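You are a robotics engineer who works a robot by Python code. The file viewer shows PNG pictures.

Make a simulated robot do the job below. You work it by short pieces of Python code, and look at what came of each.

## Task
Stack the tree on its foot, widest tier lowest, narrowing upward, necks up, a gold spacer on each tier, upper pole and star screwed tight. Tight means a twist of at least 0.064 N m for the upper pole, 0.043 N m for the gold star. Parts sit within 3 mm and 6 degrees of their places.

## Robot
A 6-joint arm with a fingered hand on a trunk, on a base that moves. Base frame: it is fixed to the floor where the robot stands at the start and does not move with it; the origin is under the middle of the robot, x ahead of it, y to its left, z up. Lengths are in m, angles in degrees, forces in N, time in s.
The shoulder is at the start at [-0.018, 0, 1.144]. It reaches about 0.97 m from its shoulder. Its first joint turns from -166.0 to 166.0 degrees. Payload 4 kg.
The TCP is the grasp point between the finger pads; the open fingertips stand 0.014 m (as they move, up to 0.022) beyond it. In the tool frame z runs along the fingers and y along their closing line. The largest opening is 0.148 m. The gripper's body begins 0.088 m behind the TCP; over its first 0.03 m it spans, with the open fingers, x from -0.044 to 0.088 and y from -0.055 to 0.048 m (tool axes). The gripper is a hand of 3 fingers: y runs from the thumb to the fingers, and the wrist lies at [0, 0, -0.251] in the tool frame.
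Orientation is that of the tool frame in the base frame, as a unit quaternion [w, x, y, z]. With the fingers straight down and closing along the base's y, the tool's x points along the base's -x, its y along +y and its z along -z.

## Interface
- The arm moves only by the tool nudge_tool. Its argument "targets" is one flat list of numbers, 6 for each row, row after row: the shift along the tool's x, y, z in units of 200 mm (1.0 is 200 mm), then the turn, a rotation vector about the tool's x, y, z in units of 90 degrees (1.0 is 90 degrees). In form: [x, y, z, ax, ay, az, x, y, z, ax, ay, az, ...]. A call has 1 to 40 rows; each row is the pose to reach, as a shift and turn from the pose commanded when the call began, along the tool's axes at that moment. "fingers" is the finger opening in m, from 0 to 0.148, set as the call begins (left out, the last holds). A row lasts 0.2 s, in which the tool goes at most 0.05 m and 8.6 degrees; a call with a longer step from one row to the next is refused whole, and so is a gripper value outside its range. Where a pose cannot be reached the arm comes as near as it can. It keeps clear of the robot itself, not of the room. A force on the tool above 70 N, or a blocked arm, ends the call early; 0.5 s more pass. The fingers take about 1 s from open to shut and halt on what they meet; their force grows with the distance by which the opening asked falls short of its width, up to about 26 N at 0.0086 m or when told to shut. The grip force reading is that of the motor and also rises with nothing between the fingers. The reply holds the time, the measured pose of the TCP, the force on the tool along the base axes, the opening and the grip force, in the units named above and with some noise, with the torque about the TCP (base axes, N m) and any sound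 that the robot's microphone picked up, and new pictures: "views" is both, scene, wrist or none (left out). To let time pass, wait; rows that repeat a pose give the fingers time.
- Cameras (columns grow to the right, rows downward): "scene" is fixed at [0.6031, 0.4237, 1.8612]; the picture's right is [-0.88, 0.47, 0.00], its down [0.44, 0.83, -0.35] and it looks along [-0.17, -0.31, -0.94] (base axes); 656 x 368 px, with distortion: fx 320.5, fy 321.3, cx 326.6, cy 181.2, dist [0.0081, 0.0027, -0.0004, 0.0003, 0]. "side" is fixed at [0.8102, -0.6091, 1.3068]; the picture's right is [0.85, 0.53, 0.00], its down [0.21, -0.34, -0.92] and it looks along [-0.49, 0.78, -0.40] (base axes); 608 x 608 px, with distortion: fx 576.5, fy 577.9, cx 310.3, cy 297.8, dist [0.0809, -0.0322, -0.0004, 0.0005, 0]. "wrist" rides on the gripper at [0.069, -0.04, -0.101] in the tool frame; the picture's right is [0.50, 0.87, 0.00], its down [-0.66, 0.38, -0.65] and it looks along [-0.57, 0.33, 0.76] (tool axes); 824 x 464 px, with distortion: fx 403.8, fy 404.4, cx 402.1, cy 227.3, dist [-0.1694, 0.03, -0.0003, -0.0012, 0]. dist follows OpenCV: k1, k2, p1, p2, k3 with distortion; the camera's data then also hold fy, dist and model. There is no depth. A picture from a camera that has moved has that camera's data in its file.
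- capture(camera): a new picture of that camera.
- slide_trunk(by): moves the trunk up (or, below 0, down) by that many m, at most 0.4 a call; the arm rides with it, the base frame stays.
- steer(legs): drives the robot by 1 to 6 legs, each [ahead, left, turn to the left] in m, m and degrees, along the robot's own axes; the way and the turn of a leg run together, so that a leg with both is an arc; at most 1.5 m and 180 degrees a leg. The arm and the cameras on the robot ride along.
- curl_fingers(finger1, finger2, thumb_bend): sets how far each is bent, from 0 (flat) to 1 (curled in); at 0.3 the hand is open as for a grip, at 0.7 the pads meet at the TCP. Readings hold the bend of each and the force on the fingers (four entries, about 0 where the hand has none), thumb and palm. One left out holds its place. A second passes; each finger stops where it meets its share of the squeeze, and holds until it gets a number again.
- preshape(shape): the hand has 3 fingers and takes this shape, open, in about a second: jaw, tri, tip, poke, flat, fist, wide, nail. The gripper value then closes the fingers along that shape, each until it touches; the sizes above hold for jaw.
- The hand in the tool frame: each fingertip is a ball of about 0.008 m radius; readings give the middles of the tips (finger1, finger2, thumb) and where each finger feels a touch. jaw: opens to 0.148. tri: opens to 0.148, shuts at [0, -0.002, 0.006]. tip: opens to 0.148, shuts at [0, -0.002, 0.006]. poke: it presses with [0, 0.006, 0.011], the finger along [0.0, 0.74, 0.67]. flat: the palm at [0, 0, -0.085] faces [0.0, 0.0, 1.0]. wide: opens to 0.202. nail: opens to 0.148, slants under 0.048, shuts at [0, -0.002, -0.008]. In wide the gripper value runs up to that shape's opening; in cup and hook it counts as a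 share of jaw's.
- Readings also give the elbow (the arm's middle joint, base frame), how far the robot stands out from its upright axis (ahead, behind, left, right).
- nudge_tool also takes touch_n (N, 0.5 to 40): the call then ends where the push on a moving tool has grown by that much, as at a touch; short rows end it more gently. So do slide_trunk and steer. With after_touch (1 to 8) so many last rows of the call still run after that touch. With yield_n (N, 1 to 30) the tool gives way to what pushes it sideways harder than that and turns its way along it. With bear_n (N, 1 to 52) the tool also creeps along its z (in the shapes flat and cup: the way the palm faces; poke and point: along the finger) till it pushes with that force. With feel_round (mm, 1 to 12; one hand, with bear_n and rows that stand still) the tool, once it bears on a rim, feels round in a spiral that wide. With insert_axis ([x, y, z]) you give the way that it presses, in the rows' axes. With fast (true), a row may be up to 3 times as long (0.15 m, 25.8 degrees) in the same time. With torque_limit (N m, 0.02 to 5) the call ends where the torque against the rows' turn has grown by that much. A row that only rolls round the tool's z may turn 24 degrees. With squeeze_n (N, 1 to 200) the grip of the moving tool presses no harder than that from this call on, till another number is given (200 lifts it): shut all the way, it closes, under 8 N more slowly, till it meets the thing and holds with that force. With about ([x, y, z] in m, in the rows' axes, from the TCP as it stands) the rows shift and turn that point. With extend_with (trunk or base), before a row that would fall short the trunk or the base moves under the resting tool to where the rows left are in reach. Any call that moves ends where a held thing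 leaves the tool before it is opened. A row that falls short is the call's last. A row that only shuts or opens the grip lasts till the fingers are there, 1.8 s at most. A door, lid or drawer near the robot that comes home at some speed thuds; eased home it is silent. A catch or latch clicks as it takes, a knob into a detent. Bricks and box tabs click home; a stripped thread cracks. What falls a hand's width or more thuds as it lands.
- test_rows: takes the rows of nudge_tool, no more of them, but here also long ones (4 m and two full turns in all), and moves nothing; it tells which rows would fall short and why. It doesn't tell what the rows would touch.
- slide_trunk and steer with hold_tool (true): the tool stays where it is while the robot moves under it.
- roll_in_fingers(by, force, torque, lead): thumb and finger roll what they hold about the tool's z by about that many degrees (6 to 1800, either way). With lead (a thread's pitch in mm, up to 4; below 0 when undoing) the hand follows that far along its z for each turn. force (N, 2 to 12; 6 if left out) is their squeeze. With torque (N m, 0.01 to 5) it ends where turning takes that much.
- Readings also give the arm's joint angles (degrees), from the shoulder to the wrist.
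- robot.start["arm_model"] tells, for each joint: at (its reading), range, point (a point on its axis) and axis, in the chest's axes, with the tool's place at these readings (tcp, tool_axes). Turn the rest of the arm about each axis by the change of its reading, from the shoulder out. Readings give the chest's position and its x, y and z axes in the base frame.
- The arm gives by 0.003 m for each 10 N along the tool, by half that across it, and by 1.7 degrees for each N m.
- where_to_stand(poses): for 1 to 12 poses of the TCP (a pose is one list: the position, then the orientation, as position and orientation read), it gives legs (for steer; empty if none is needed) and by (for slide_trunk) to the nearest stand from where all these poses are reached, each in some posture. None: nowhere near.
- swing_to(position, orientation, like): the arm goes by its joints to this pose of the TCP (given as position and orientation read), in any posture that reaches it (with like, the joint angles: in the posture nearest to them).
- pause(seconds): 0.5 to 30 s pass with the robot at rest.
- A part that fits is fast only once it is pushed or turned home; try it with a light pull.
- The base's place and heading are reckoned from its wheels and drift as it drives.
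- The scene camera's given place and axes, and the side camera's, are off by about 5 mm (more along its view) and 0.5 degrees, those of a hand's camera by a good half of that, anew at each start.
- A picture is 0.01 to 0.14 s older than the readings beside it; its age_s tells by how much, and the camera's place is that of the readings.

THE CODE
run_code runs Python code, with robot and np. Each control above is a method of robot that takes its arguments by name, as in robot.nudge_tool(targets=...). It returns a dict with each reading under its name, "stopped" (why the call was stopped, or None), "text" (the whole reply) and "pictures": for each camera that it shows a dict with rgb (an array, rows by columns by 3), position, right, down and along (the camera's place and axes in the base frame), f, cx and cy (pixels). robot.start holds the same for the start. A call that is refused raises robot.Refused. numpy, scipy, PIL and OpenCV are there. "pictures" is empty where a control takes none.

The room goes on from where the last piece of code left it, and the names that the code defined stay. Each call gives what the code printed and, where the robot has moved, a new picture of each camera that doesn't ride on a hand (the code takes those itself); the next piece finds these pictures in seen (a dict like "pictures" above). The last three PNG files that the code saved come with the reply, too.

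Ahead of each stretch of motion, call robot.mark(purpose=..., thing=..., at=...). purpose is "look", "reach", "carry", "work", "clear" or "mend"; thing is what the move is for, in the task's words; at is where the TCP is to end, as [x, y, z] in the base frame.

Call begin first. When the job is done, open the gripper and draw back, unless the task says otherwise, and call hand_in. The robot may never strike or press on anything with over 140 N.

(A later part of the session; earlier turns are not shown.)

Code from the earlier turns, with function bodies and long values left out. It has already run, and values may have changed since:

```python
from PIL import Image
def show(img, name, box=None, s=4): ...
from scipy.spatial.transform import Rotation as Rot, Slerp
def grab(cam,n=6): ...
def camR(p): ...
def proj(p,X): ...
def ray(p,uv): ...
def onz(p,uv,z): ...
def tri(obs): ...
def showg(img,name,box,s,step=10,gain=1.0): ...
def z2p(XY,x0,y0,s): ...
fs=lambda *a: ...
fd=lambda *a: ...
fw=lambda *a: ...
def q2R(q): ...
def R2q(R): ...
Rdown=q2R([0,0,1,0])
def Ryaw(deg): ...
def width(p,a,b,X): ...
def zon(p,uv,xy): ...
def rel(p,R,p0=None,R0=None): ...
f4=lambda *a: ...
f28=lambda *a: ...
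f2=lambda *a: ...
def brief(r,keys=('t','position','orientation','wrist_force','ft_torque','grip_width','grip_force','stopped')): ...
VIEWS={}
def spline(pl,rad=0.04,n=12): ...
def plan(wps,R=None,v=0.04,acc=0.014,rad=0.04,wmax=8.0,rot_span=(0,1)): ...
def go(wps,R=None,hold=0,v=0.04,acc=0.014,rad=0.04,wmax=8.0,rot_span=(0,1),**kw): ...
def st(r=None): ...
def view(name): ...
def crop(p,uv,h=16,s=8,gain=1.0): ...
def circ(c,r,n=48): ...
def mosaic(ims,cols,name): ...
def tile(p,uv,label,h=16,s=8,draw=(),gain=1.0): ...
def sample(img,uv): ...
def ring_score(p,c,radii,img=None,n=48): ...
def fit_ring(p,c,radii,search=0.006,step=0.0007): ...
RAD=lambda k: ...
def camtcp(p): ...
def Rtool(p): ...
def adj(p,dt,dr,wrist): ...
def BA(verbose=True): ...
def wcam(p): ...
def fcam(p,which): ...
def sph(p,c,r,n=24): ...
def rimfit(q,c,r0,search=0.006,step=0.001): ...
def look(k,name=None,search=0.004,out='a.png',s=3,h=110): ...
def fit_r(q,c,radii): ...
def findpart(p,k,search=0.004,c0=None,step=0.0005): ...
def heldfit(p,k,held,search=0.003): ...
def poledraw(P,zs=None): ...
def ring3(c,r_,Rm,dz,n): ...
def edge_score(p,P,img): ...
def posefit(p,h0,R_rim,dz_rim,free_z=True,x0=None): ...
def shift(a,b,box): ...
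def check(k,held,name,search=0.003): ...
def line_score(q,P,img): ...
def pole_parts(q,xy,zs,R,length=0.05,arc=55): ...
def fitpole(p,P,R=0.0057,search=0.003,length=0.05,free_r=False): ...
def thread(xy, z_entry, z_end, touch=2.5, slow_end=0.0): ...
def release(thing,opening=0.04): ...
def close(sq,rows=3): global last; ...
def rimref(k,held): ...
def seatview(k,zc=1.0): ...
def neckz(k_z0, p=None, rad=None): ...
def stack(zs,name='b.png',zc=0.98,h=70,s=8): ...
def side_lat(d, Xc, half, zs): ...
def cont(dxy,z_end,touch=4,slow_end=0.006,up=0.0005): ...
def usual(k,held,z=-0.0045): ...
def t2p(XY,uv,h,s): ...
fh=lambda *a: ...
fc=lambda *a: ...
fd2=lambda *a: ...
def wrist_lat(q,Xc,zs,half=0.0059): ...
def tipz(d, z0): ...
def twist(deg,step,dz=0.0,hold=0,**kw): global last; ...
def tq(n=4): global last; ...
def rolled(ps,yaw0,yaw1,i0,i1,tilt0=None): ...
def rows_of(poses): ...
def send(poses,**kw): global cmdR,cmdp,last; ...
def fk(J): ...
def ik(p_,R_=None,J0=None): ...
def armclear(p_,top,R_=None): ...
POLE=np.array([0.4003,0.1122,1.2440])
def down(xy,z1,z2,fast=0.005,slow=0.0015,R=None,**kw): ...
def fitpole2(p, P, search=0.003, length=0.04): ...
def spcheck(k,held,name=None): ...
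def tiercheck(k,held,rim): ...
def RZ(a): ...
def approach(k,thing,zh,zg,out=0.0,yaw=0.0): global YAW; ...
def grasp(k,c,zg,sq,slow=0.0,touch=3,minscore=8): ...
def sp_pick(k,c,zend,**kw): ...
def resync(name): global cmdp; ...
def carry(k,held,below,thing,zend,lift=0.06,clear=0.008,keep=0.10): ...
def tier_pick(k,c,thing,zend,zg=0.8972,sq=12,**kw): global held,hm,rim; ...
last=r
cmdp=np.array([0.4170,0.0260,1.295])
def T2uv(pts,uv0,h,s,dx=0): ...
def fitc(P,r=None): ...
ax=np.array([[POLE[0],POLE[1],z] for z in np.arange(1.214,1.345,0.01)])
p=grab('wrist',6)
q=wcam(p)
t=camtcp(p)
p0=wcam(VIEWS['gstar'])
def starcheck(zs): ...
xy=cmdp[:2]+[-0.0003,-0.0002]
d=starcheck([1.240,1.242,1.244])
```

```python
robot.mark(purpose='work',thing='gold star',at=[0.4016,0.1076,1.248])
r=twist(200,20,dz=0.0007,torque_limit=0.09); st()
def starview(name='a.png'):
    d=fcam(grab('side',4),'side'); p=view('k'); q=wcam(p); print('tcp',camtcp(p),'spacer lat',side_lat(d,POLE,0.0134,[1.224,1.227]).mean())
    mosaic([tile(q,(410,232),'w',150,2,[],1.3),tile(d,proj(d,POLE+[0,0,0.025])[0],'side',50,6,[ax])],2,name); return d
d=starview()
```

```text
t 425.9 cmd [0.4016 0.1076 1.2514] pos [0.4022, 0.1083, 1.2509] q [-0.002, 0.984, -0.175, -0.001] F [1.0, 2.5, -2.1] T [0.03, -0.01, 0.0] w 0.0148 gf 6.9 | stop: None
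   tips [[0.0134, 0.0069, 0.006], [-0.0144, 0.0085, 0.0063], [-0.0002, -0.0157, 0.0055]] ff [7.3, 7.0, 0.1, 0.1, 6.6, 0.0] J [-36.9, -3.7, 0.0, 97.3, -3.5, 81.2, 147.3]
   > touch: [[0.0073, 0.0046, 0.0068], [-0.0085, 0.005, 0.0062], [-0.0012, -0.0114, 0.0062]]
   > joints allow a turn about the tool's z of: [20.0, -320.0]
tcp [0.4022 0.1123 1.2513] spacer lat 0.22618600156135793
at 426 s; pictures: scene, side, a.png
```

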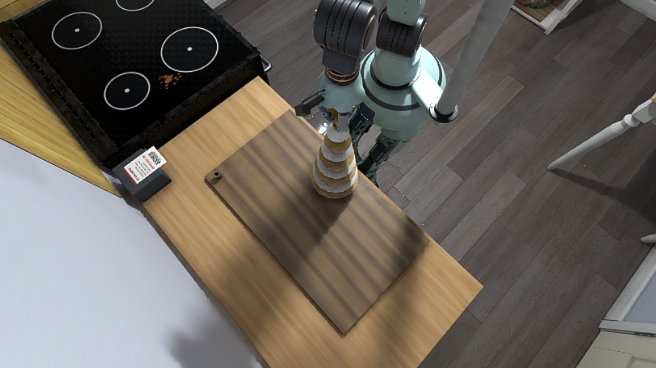

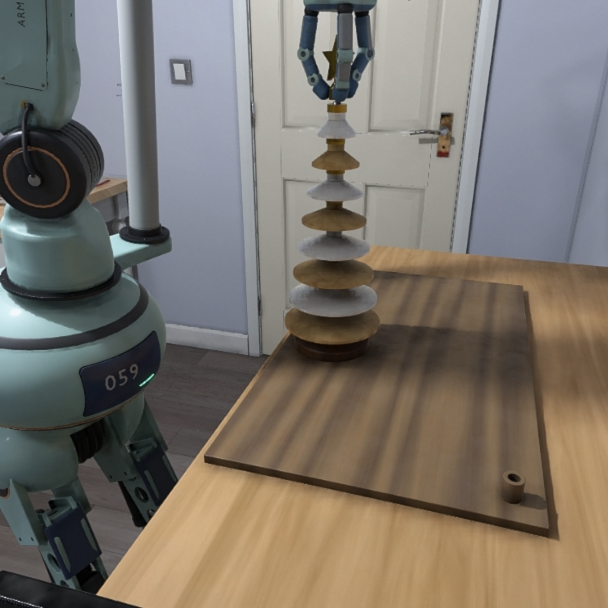

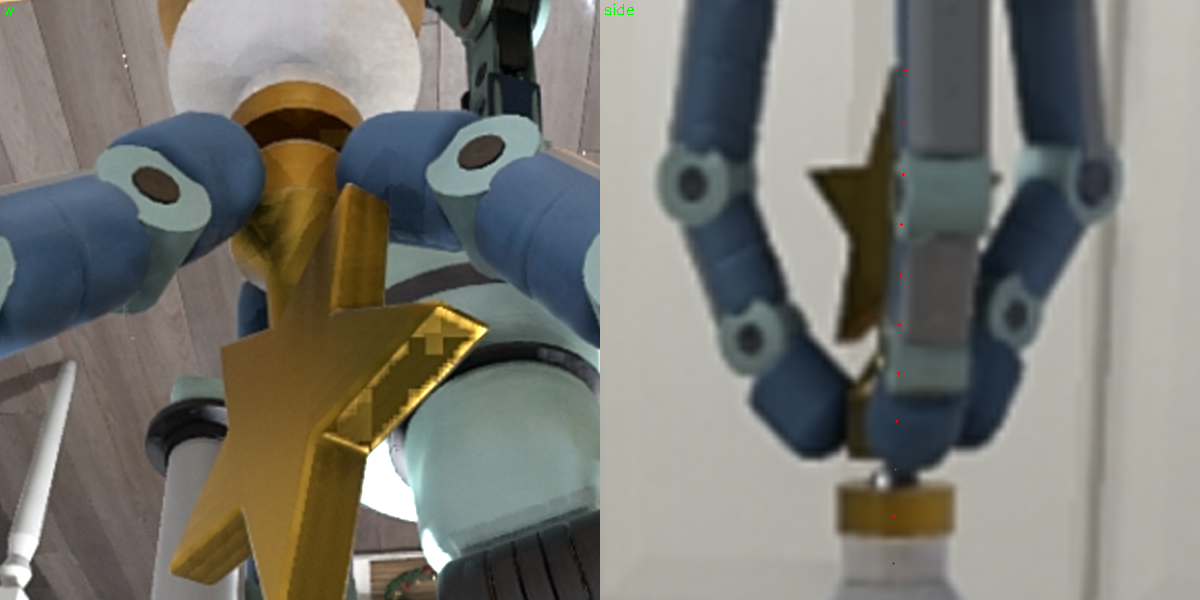

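```python
ANG=200.0; TOT=200.0
def windback(deg=300,shift=(0,0,0),opening=0.038):
    global last,ANG,cmdp
    Rn=Rdown*Rot.from_euler('z',ANG,degrees=True); s=Rn.inv().apply(shift)
    n=int(np.ceil(deg/23.5)); rows=[0]*6
    for i in range(1,n+1): rows+=[*(s*i/n/0.2),0,0,-deg*i/n/90]
    r=robot.nudge_tool(targets=[float(x) for x in rows],fingers=opening); last=r; ANG-=deg; cmdp=cmdp+np.array(shift); return r
def regrip(sq):
    global last
    r=robot.nudge_tool(targets=[0.0]*6,fingers=0.0,squeeze_n=sq); last=r
    if r['grip_force']<0.5*sq: r=robot.pause(seconds=0.5); last=r
    return r
def brief(tag): 
    r=last; print(tag,'t',r['t'],'pos',r['position'],'F',r['wrist_force'],'Tz',r['ft_torque'][2],'w',r['grip_width'],'ff',r['finger forces'],'J7',r['joint angles'][6],'stop',r['stopped'],[l for l in r['text'].split('\n') if 'sound' in l or 'heard' in l])
r=windback(300,(0.0002,0.0005,0)); brief('back')
d=starview('b.png')
r=regrip(5.5); brief('grip')
d=starview('a.png')
```

```text
back t 430.0 pos [0.402, 0.1091, 1.2521] F [0.4, 0.3, -0.4] Tz 0.03 w 0.0402 ff [0.1, 0.0, 0.0, 0.0, 0.1, 0.1] J7 -152.5 stop None []
tcp [0.4042 0.1118 1.2517] spacer lat 0.2607333573765338
grip t 431.4 pos [0.4019, 0.1093, 1.252] F [-0.4, 0.9, 0.2] Tz -0.01 w 0.0153 ff [3.4, 4.9, 0.1, 0.0, 4.1, 0.1] J7 -152.3 stop None []
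tcp [0.4034 0.1117 1.2529] spacer lat 0.24319197490703237
at 431 s; pictures: scene, side, b.png, a.png
```

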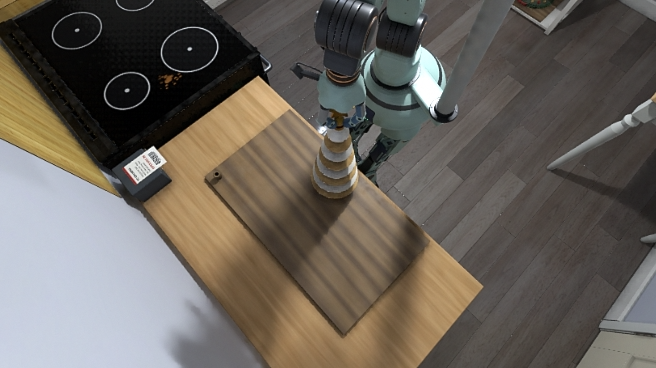

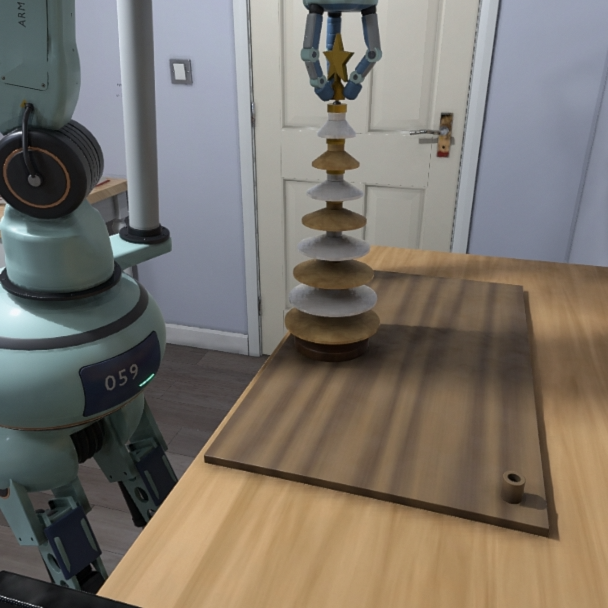

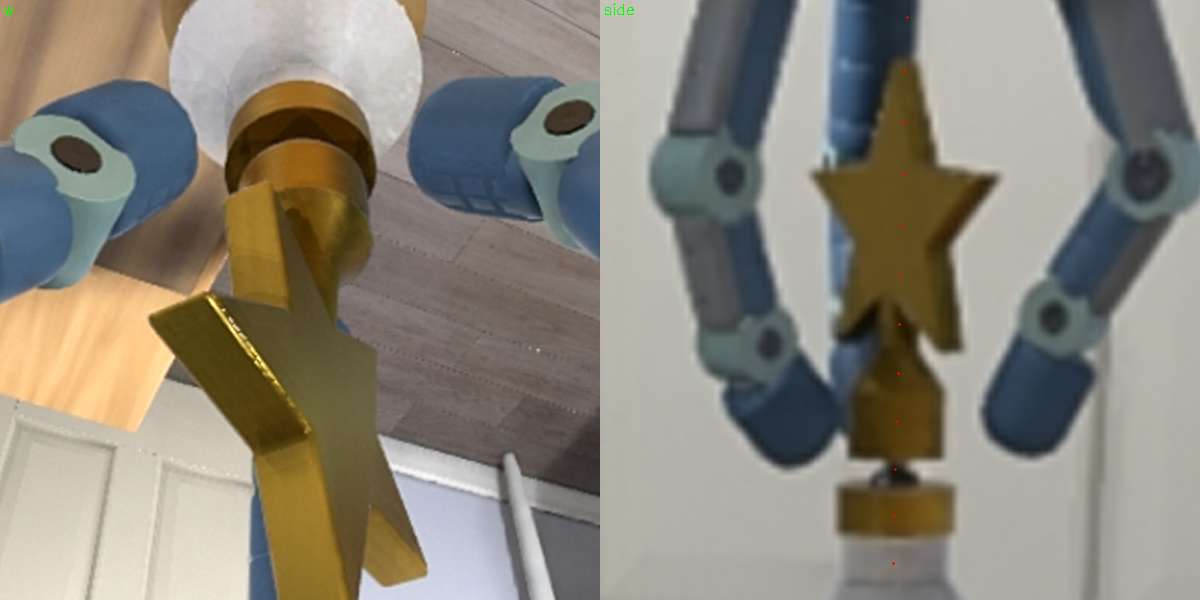

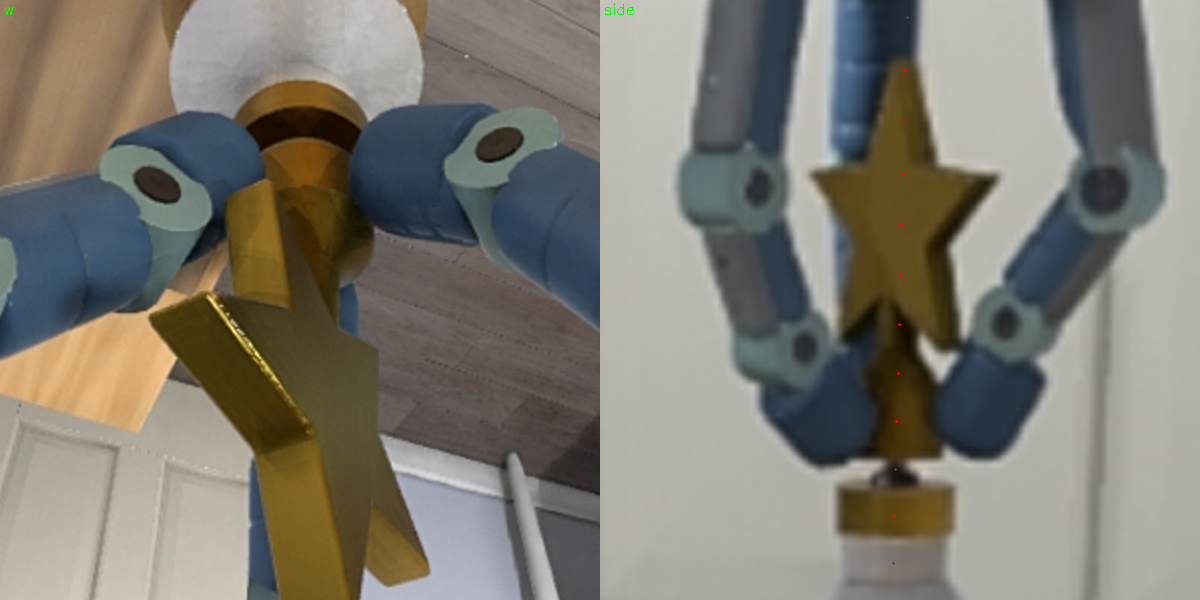

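```python
def starz(d):
    img=d['rgb'].astype(np.float32); rgt=camR(d)[0]; zs=np.linspace(1.2315,1.240,86); out=[]
    for s_ in (-0.008,0.008):
        prof=sample(img,proj(d,np.c_[np.full(86,POLE[0]),np.full(86,POLE[1]),zs]+rgt*s_))[:,2]
        g=prof[:-10]-prof[10:]; w=np.clip(g-0.6*g.max(),0,None); out.append((w@zs[5:-5])/w.sum())
    return np.array(out)
print('bottom before',starz(d))
def stroke(deg=300,step=22,dz=0.0007,lim=0.075):
    global ANG,TOT,cmdp
    j0=last['joint angles'][6]; r=twist(deg,step,dz=dz,torque_limit=lim); dj=r['joint angles'][6]-j0
    if r['stopped']: ANG+=dj; TOT+=dj; cmdp=cmdp-[0,0,dz*dj/deg]
    else: ANG+=deg; TOT+=deg; cmdp=cmdp-[0,0,dz]
    brief('stroke'); print('   turned',dj,'total',TOT); return r
r=stroke(dz=0.001)
d=starview('b.png')
if not r['stopped']:
    windback(); brief('back'); d=starview('a.png'); print('bottom',starz(d))
```

```text
bottom before [1.236 1.236]
stroke t 434.7 pos [0.4015, 0.1094, 1.2487] F [-0.4, 0.7, -0.6] Tz -0.02 w 0.0166 ff [4.1, 6.1, 0.0, 0.0, 5.3, 0.0] J7 147.3 stop None []
   turned 299.6 total 500.0
tcp [0.4013 0.112  1.2514] spacer lat 0.2719200492391942
back t 438.8 pos [0.402, 0.1091, 1.2491] F [0.1, -0.7, 0.2] Tz 0.03 w 0.0391 ff [0.0, 0.1, 0.0, 0.0, 0.0, 0.0] J7 -153.0 stop None []
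tcp [0.404  0.1116 1.2504] spacer lat 0.24239082652505983
bottom [1.2349 1.2348]
at 439 s; pictures: scene, side, b.png, a.png
```

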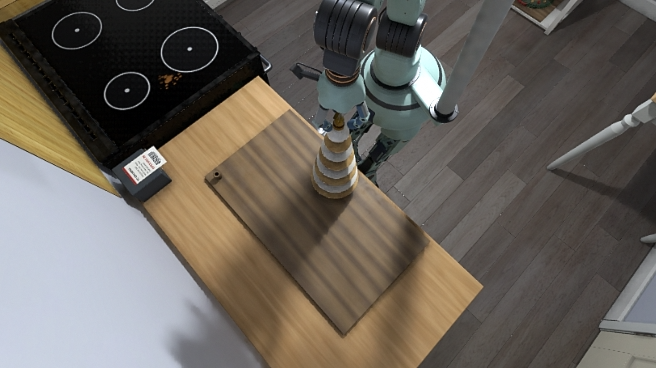

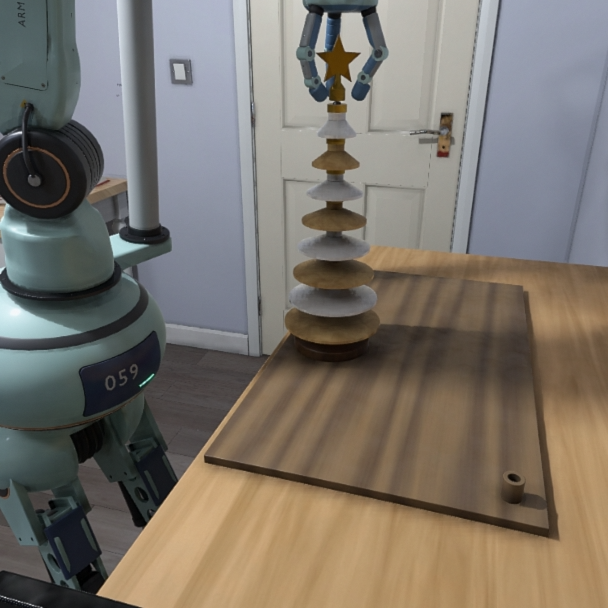

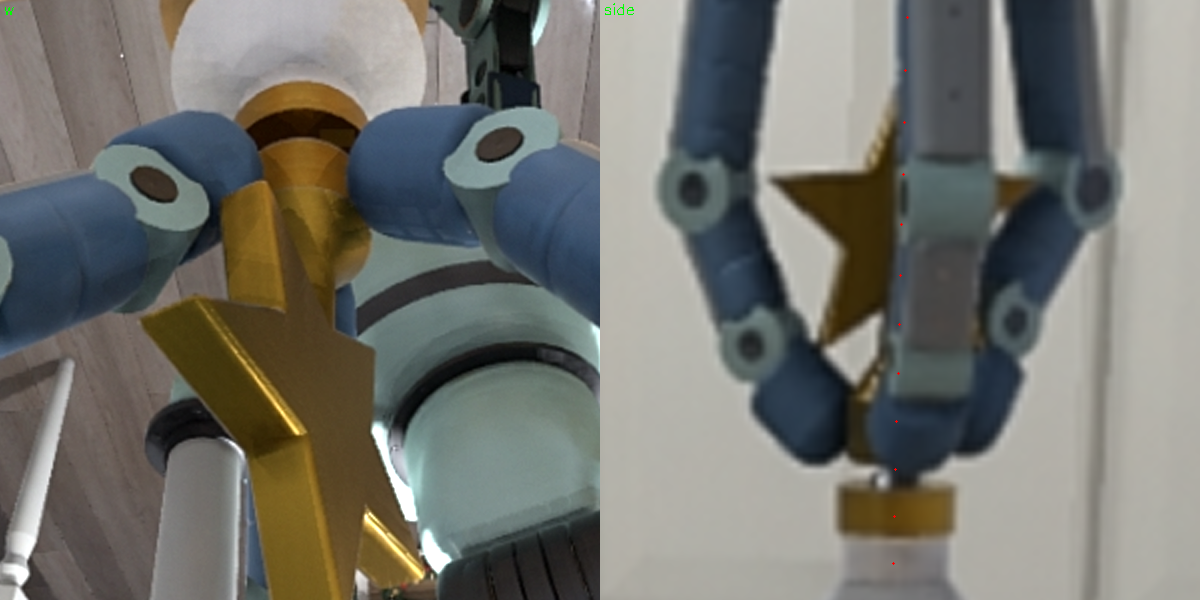

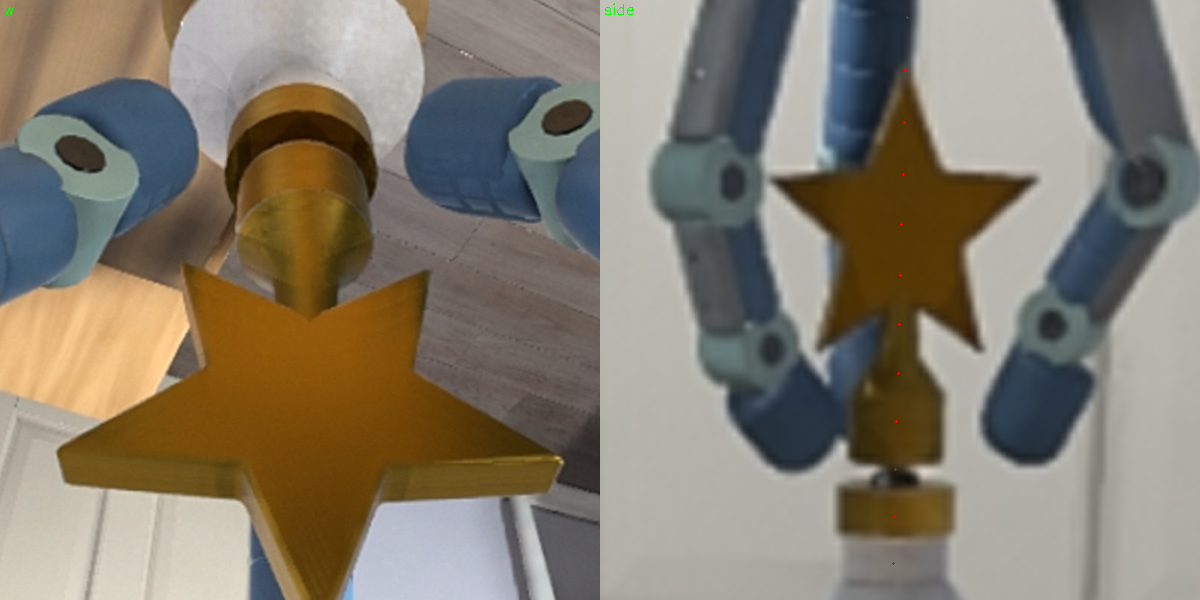

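```python
def goldmask(p):
    im=p['rgb'][200:464,250:570].astype(int); return (im[...,0]-im[...,2]>25)&(im[...,2]<0.55*im[...,0])
def cycle(sq=5.5,**kw):
    regrip(sq); brief('grip'); p0=view('k0')
    r=stroke(**kw); p1=view('k1')
    d=fcam(grab('side',4),'side')
    mosaic([tile(wcam(p0),(410,262),'before',200,1,[],1.3),tile(wcam(p1),(410,262),'after',200,1,[],1.3),tile(d,proj(d,POLE+[0,0,0.025])[0],'side',50,4,[ax])],3,'a.png')
    return r
r=cycle(dz=0.0008)
```

```text
grip t 440.2 pos [0.4028, 0.1096, 1.2493] F [0.1, 0.9, -0.2] Tz 0.01 w 0.017 ff [3.7, 4.5, 0.1, 0.0, 5.1, 0.0] J7 -152.8 stop None []
stroke t 443.5 pos [0.4025, 0.1092, 1.2492] F [-0.8, 0.7, -0.2] Tz 0.02 w 0.0166 ff [3.8, 5.0, 0.1, 0.1, 5.6, 0.0] J7 147.7 stop None []
   turned 300.5 total 800.0
at 443 s; pictures: scene, side, a.png
```

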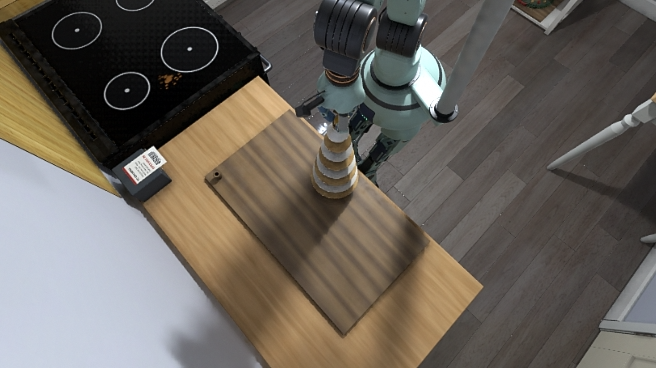

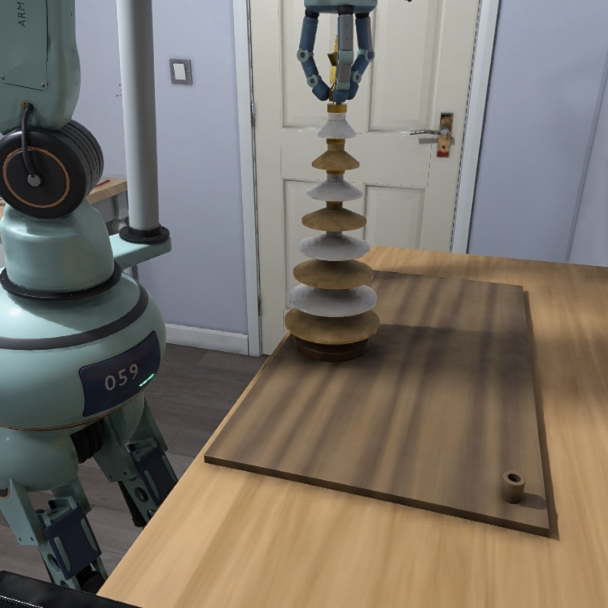

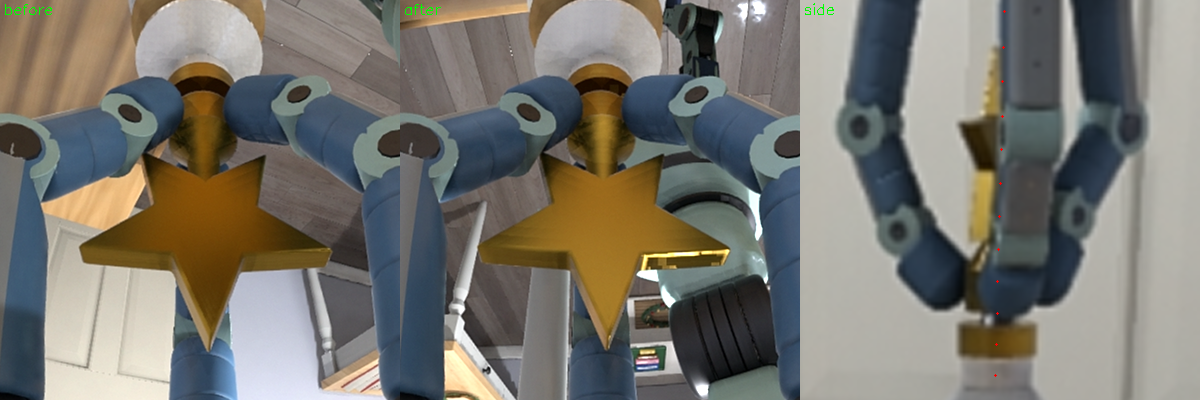

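```python
windback(); brief('back'); d=starview('b.png'); print('bottom',starz(d))
r=cycle(dz=0.0007)
```

```text
back t 447.6 pos [0.4022, 0.1092, 1.2487] F [0.5, -0.2, -0.1] Tz -0.02 w 0.0371 ff [0.0, 0.0, 0.0, 0.1, 0.1, 0.0] J7 -152.6 stop None []
tcp [0.4027 0.1113 1.2501] spacer lat 0.26255315409502744
bottom [1.2344 1.2343]
grip t 448.9 pos [0.4027, 0.1095, 1.2485] F [1.4, 1.0, 0.7] Tz 0.01 w 0.0147 ff [3.6, 4.6, 0.0, 0.0, 5.7, 0.1] J7 -152.6 stop None []
stroke t 452.6 pos [0.404, 0.11, 1.2492] F [-0.6, 2.0, 0.7] Tz 0.12 w 0.0147 ff [4.8, 7.0, 0.1, 0.0, 5.3, 0.0] J7 146.9 stop stopped in row 14: the torque grew by the amount asked; the commanded pose is now the measured one []
   turned 299.5 total 1099.5
at 453 s; pictures: scene, side, b.png, a.png
```

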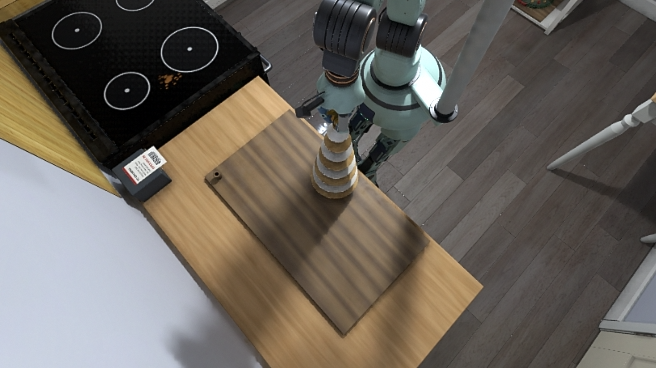

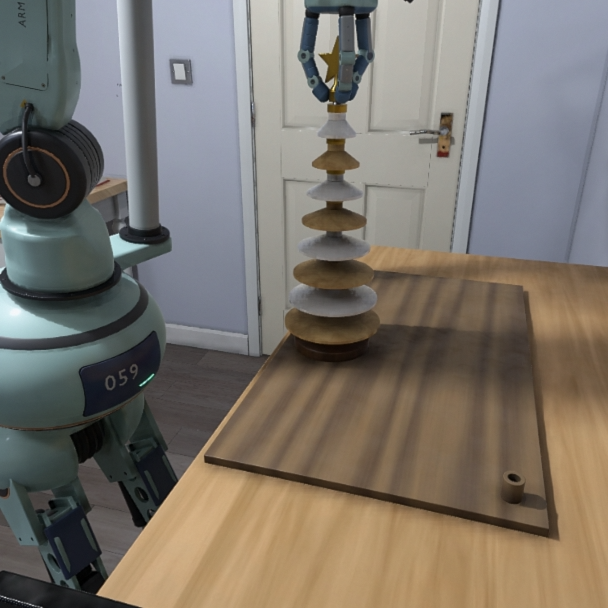

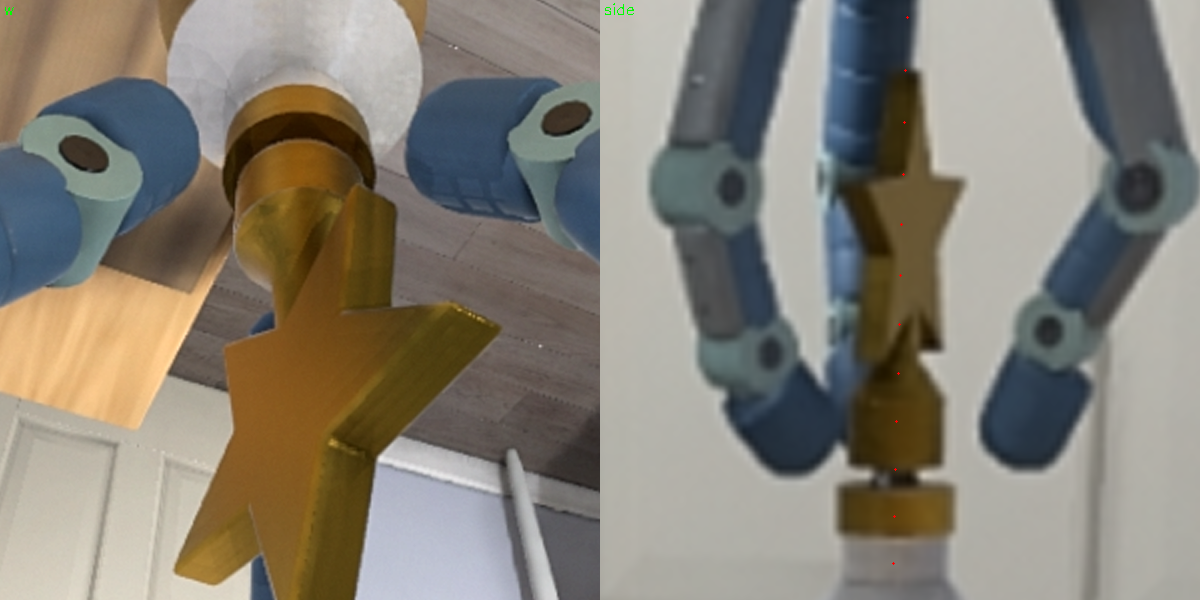

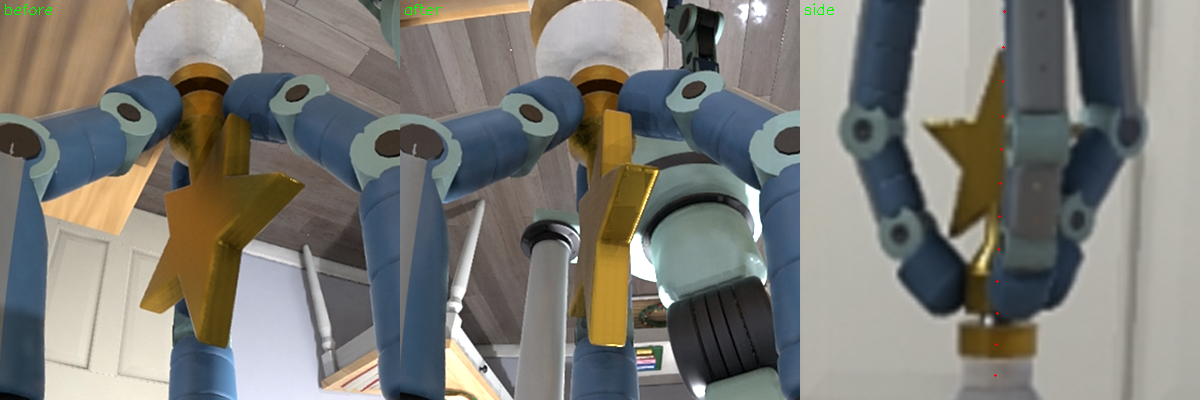

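```python
m,T=tq(6); print('mean Tz',m,T); st()
d=fcam(grab('side',8),'side'); print(starz(d))
Image.fromarray(tile(d,proj(d,POLE+[0,0,-0.005])[0],'side',25,14,[ax])).save('a.png')
```

```text
mean Tz 0.12 [0.11, 0.11, 0.12, 0.13, 0.09, 0.16]
t 455.6 cmd [0.4018 0.1081 1.2489] pos [0.404, 0.1104, 1.2491] q [-0.002, 0.985, -0.171, -0.003] F [0.0, 1.8, 0.3] T [0.01, -0.02, 0.16] w 0.0137 gf 5.2 | stop: None
   tips [[0.0148, 0.0057, 0.0052], [-0.0135, 0.0101, 0.0072], [-0.0004, -0.0151, 0.0058]] ff [5.2, 7.6, 0.1, 0.0, 6.3, 0.1] J [-37.0, -3.3, 0.0, 97.4, -3.6, 81.0, 146.9]
   > mean force: [0.12, 1.01, -0.08]
   > touch: [[0.0095, 0.0056, 0.0046], [-0.0101, 0.0071, 0.0063], [-0.0006, -0.009, 0.0056]]
[1.2336 1.2322]
at 456 s; pictures: scene, side, a.png
```

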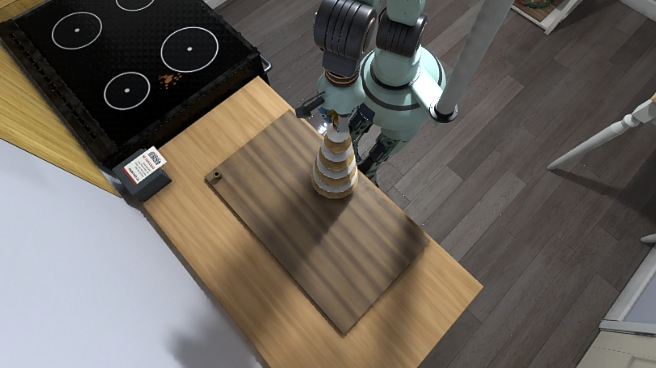

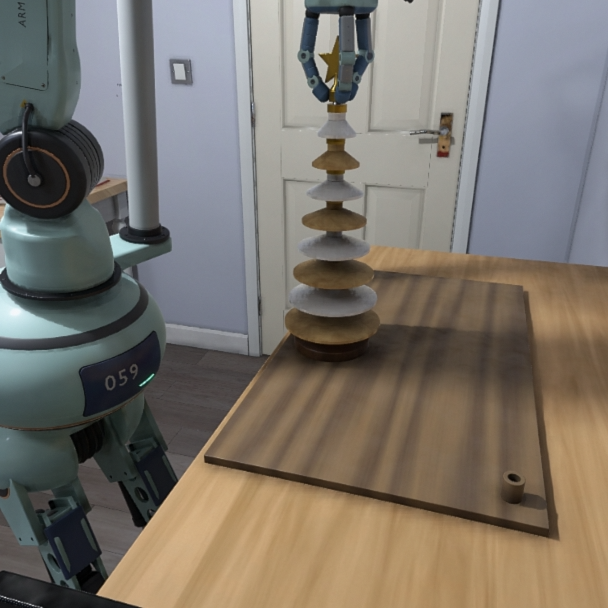

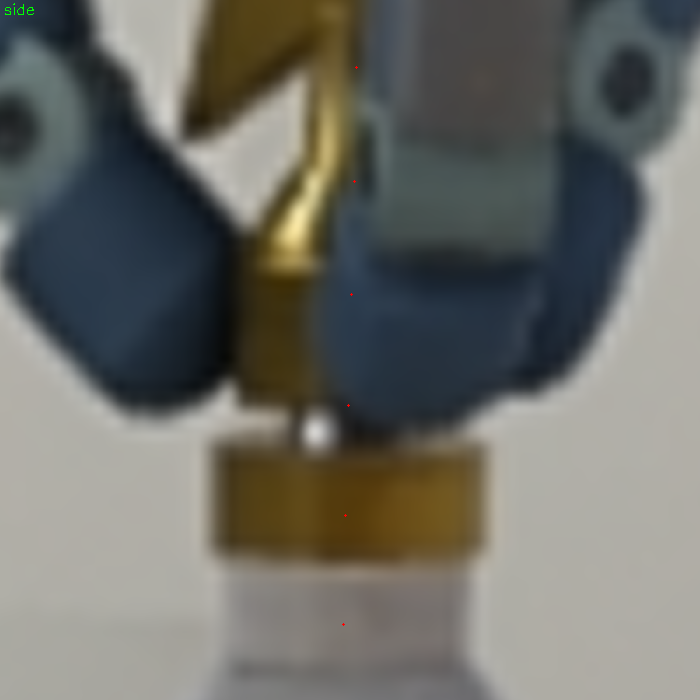

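```python
cmdp=np.array([0.4032,0.1097,1.2491]); w,x,y,z=last['orientation']; cmdR=Rot.from_quat([x,y,z,w])
robot.mark(purpose='clear',thing='gold star',at=[0.37,-0.06,1.37])
r=send([(cmdp,cmdR)],fingers=0.085); brief('open')
if r['grip_width']>0.075:
    r=go([[cmdp[0],cmdp[1],1.365],[0.37,-0.06,1.37]],R=cmdR,rad=0.02,acc=0.009); st()
d=fcam(grab('side',8),'side'); print(starz(d))
ax2=np.array([[POLE[0],POLE[1],z] for z in np.arange(0.90,1.32,0.041)])
mosaic([tile(d,proj(d,[POLE[0],POLE[1],1.205])[0],'top',95,5,[],1.1),tile(d,proj(d,[POLE[0],POLE[1],0.995])[0],'bottom',95,5,[],1.1)],2,'a.png')
```

```text
open t 457.0 pos [0.404, 0.11, 1.2492] F [0.1, -0.5, -0.6] Tz 0.02 w 0.0846 ff [0.1, 0.0, 0.0, 0.0, 0.1, 0.0] J7 147.1 stop None []
t 459.6 cmd [ 0.37 -0.06  1.37] pos [0.3678, -0.0605, 1.3706] q [-0.002, 0.985, -0.172, -0.002] F [0.8, 0.6, 1.1] T [0.02, -0.01, -0.01] w 0.0848 gf 0.2 | stop: None
   tips [[0.0426, 0.0248, 0.0056], [-0.0446, 0.0253, 0.0062], [0.0002, -0.05, 0.0056]] ff [0.0, 0.0, 0.0, 0.1, 0.0, 0.1] J [-11.1, -16.9, 0.0, 89.9, -1.0, 101.0, 120.6]
   > joints allow a turn about the tool's z of: [50.0, -290.0]
[1.2336 1.2336]
at 460 s; pictures: scene, side, a.png
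```

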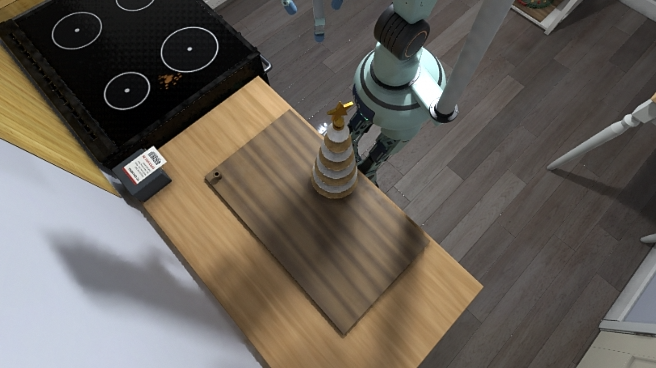

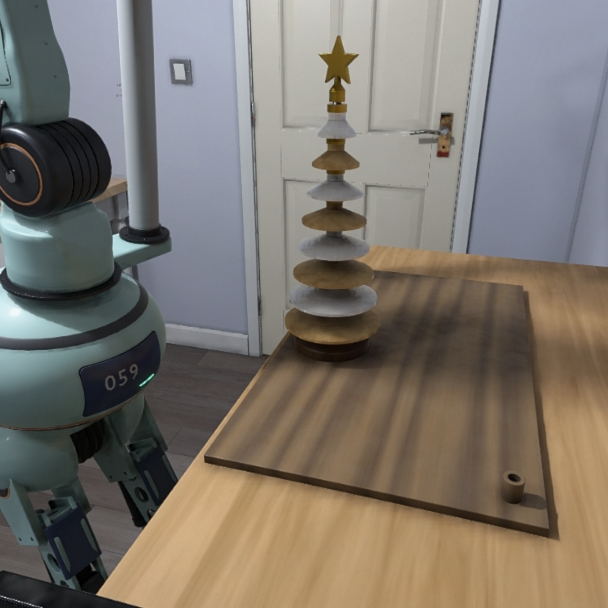

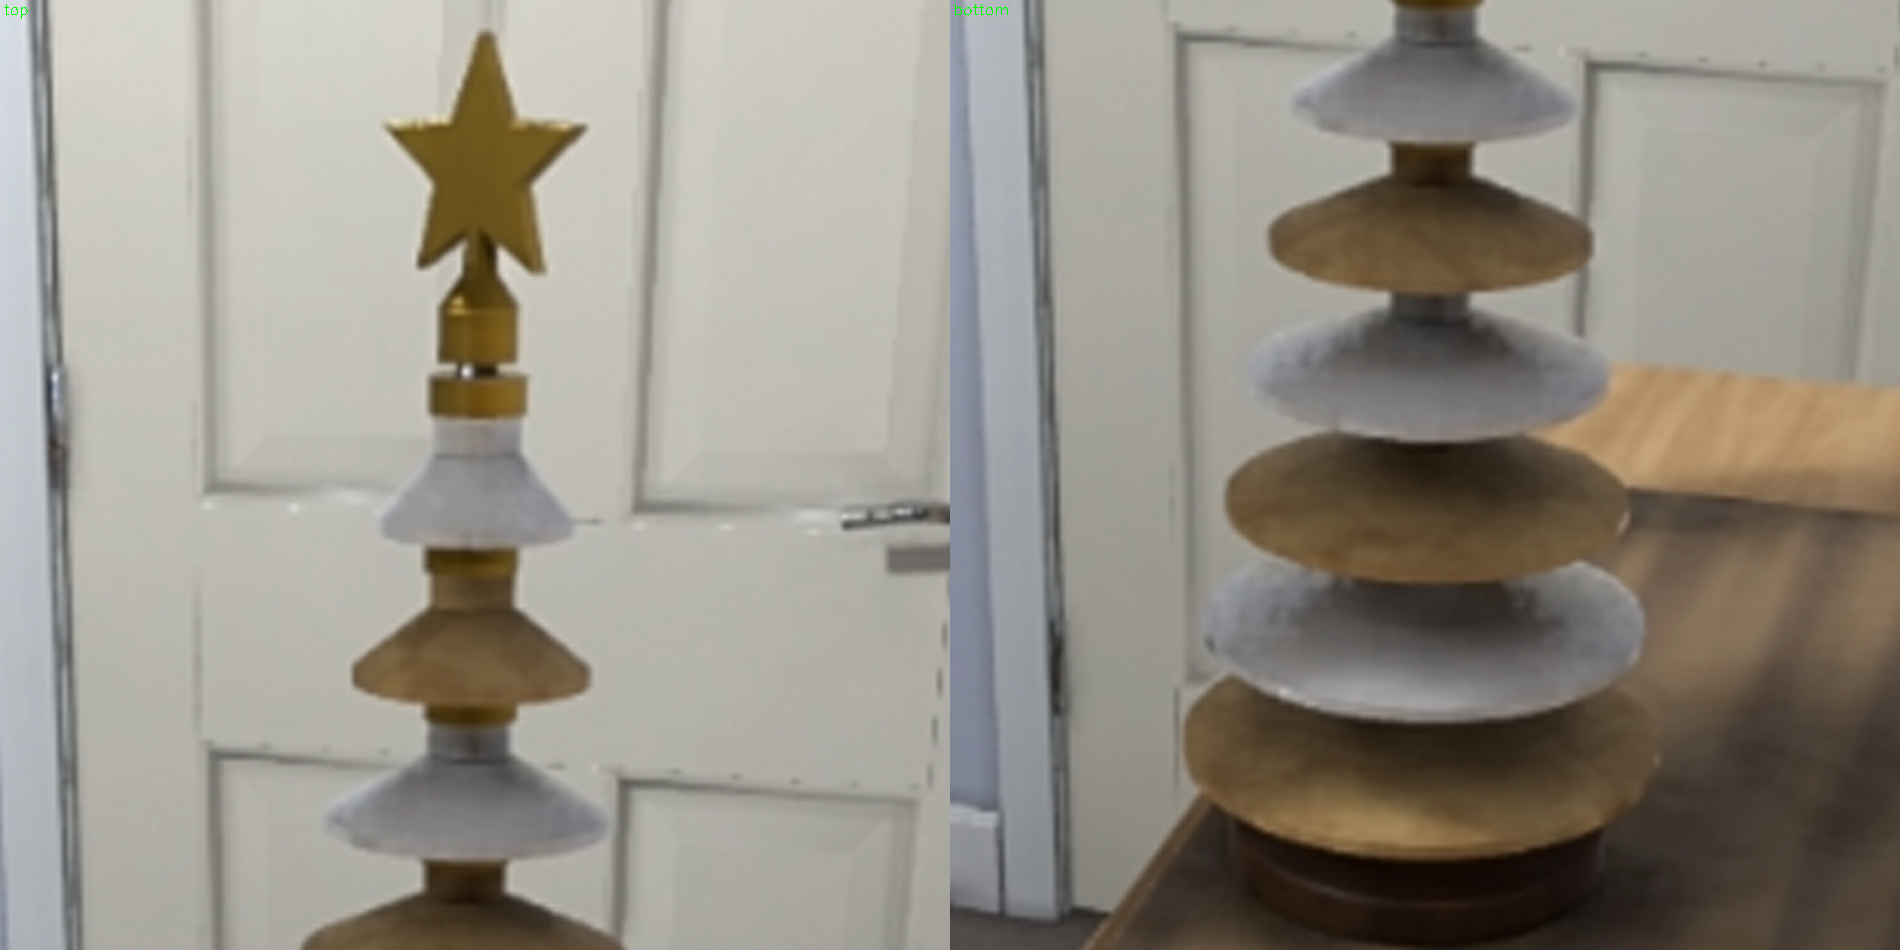

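Request:
hand_in()

```text
Handed in.
```

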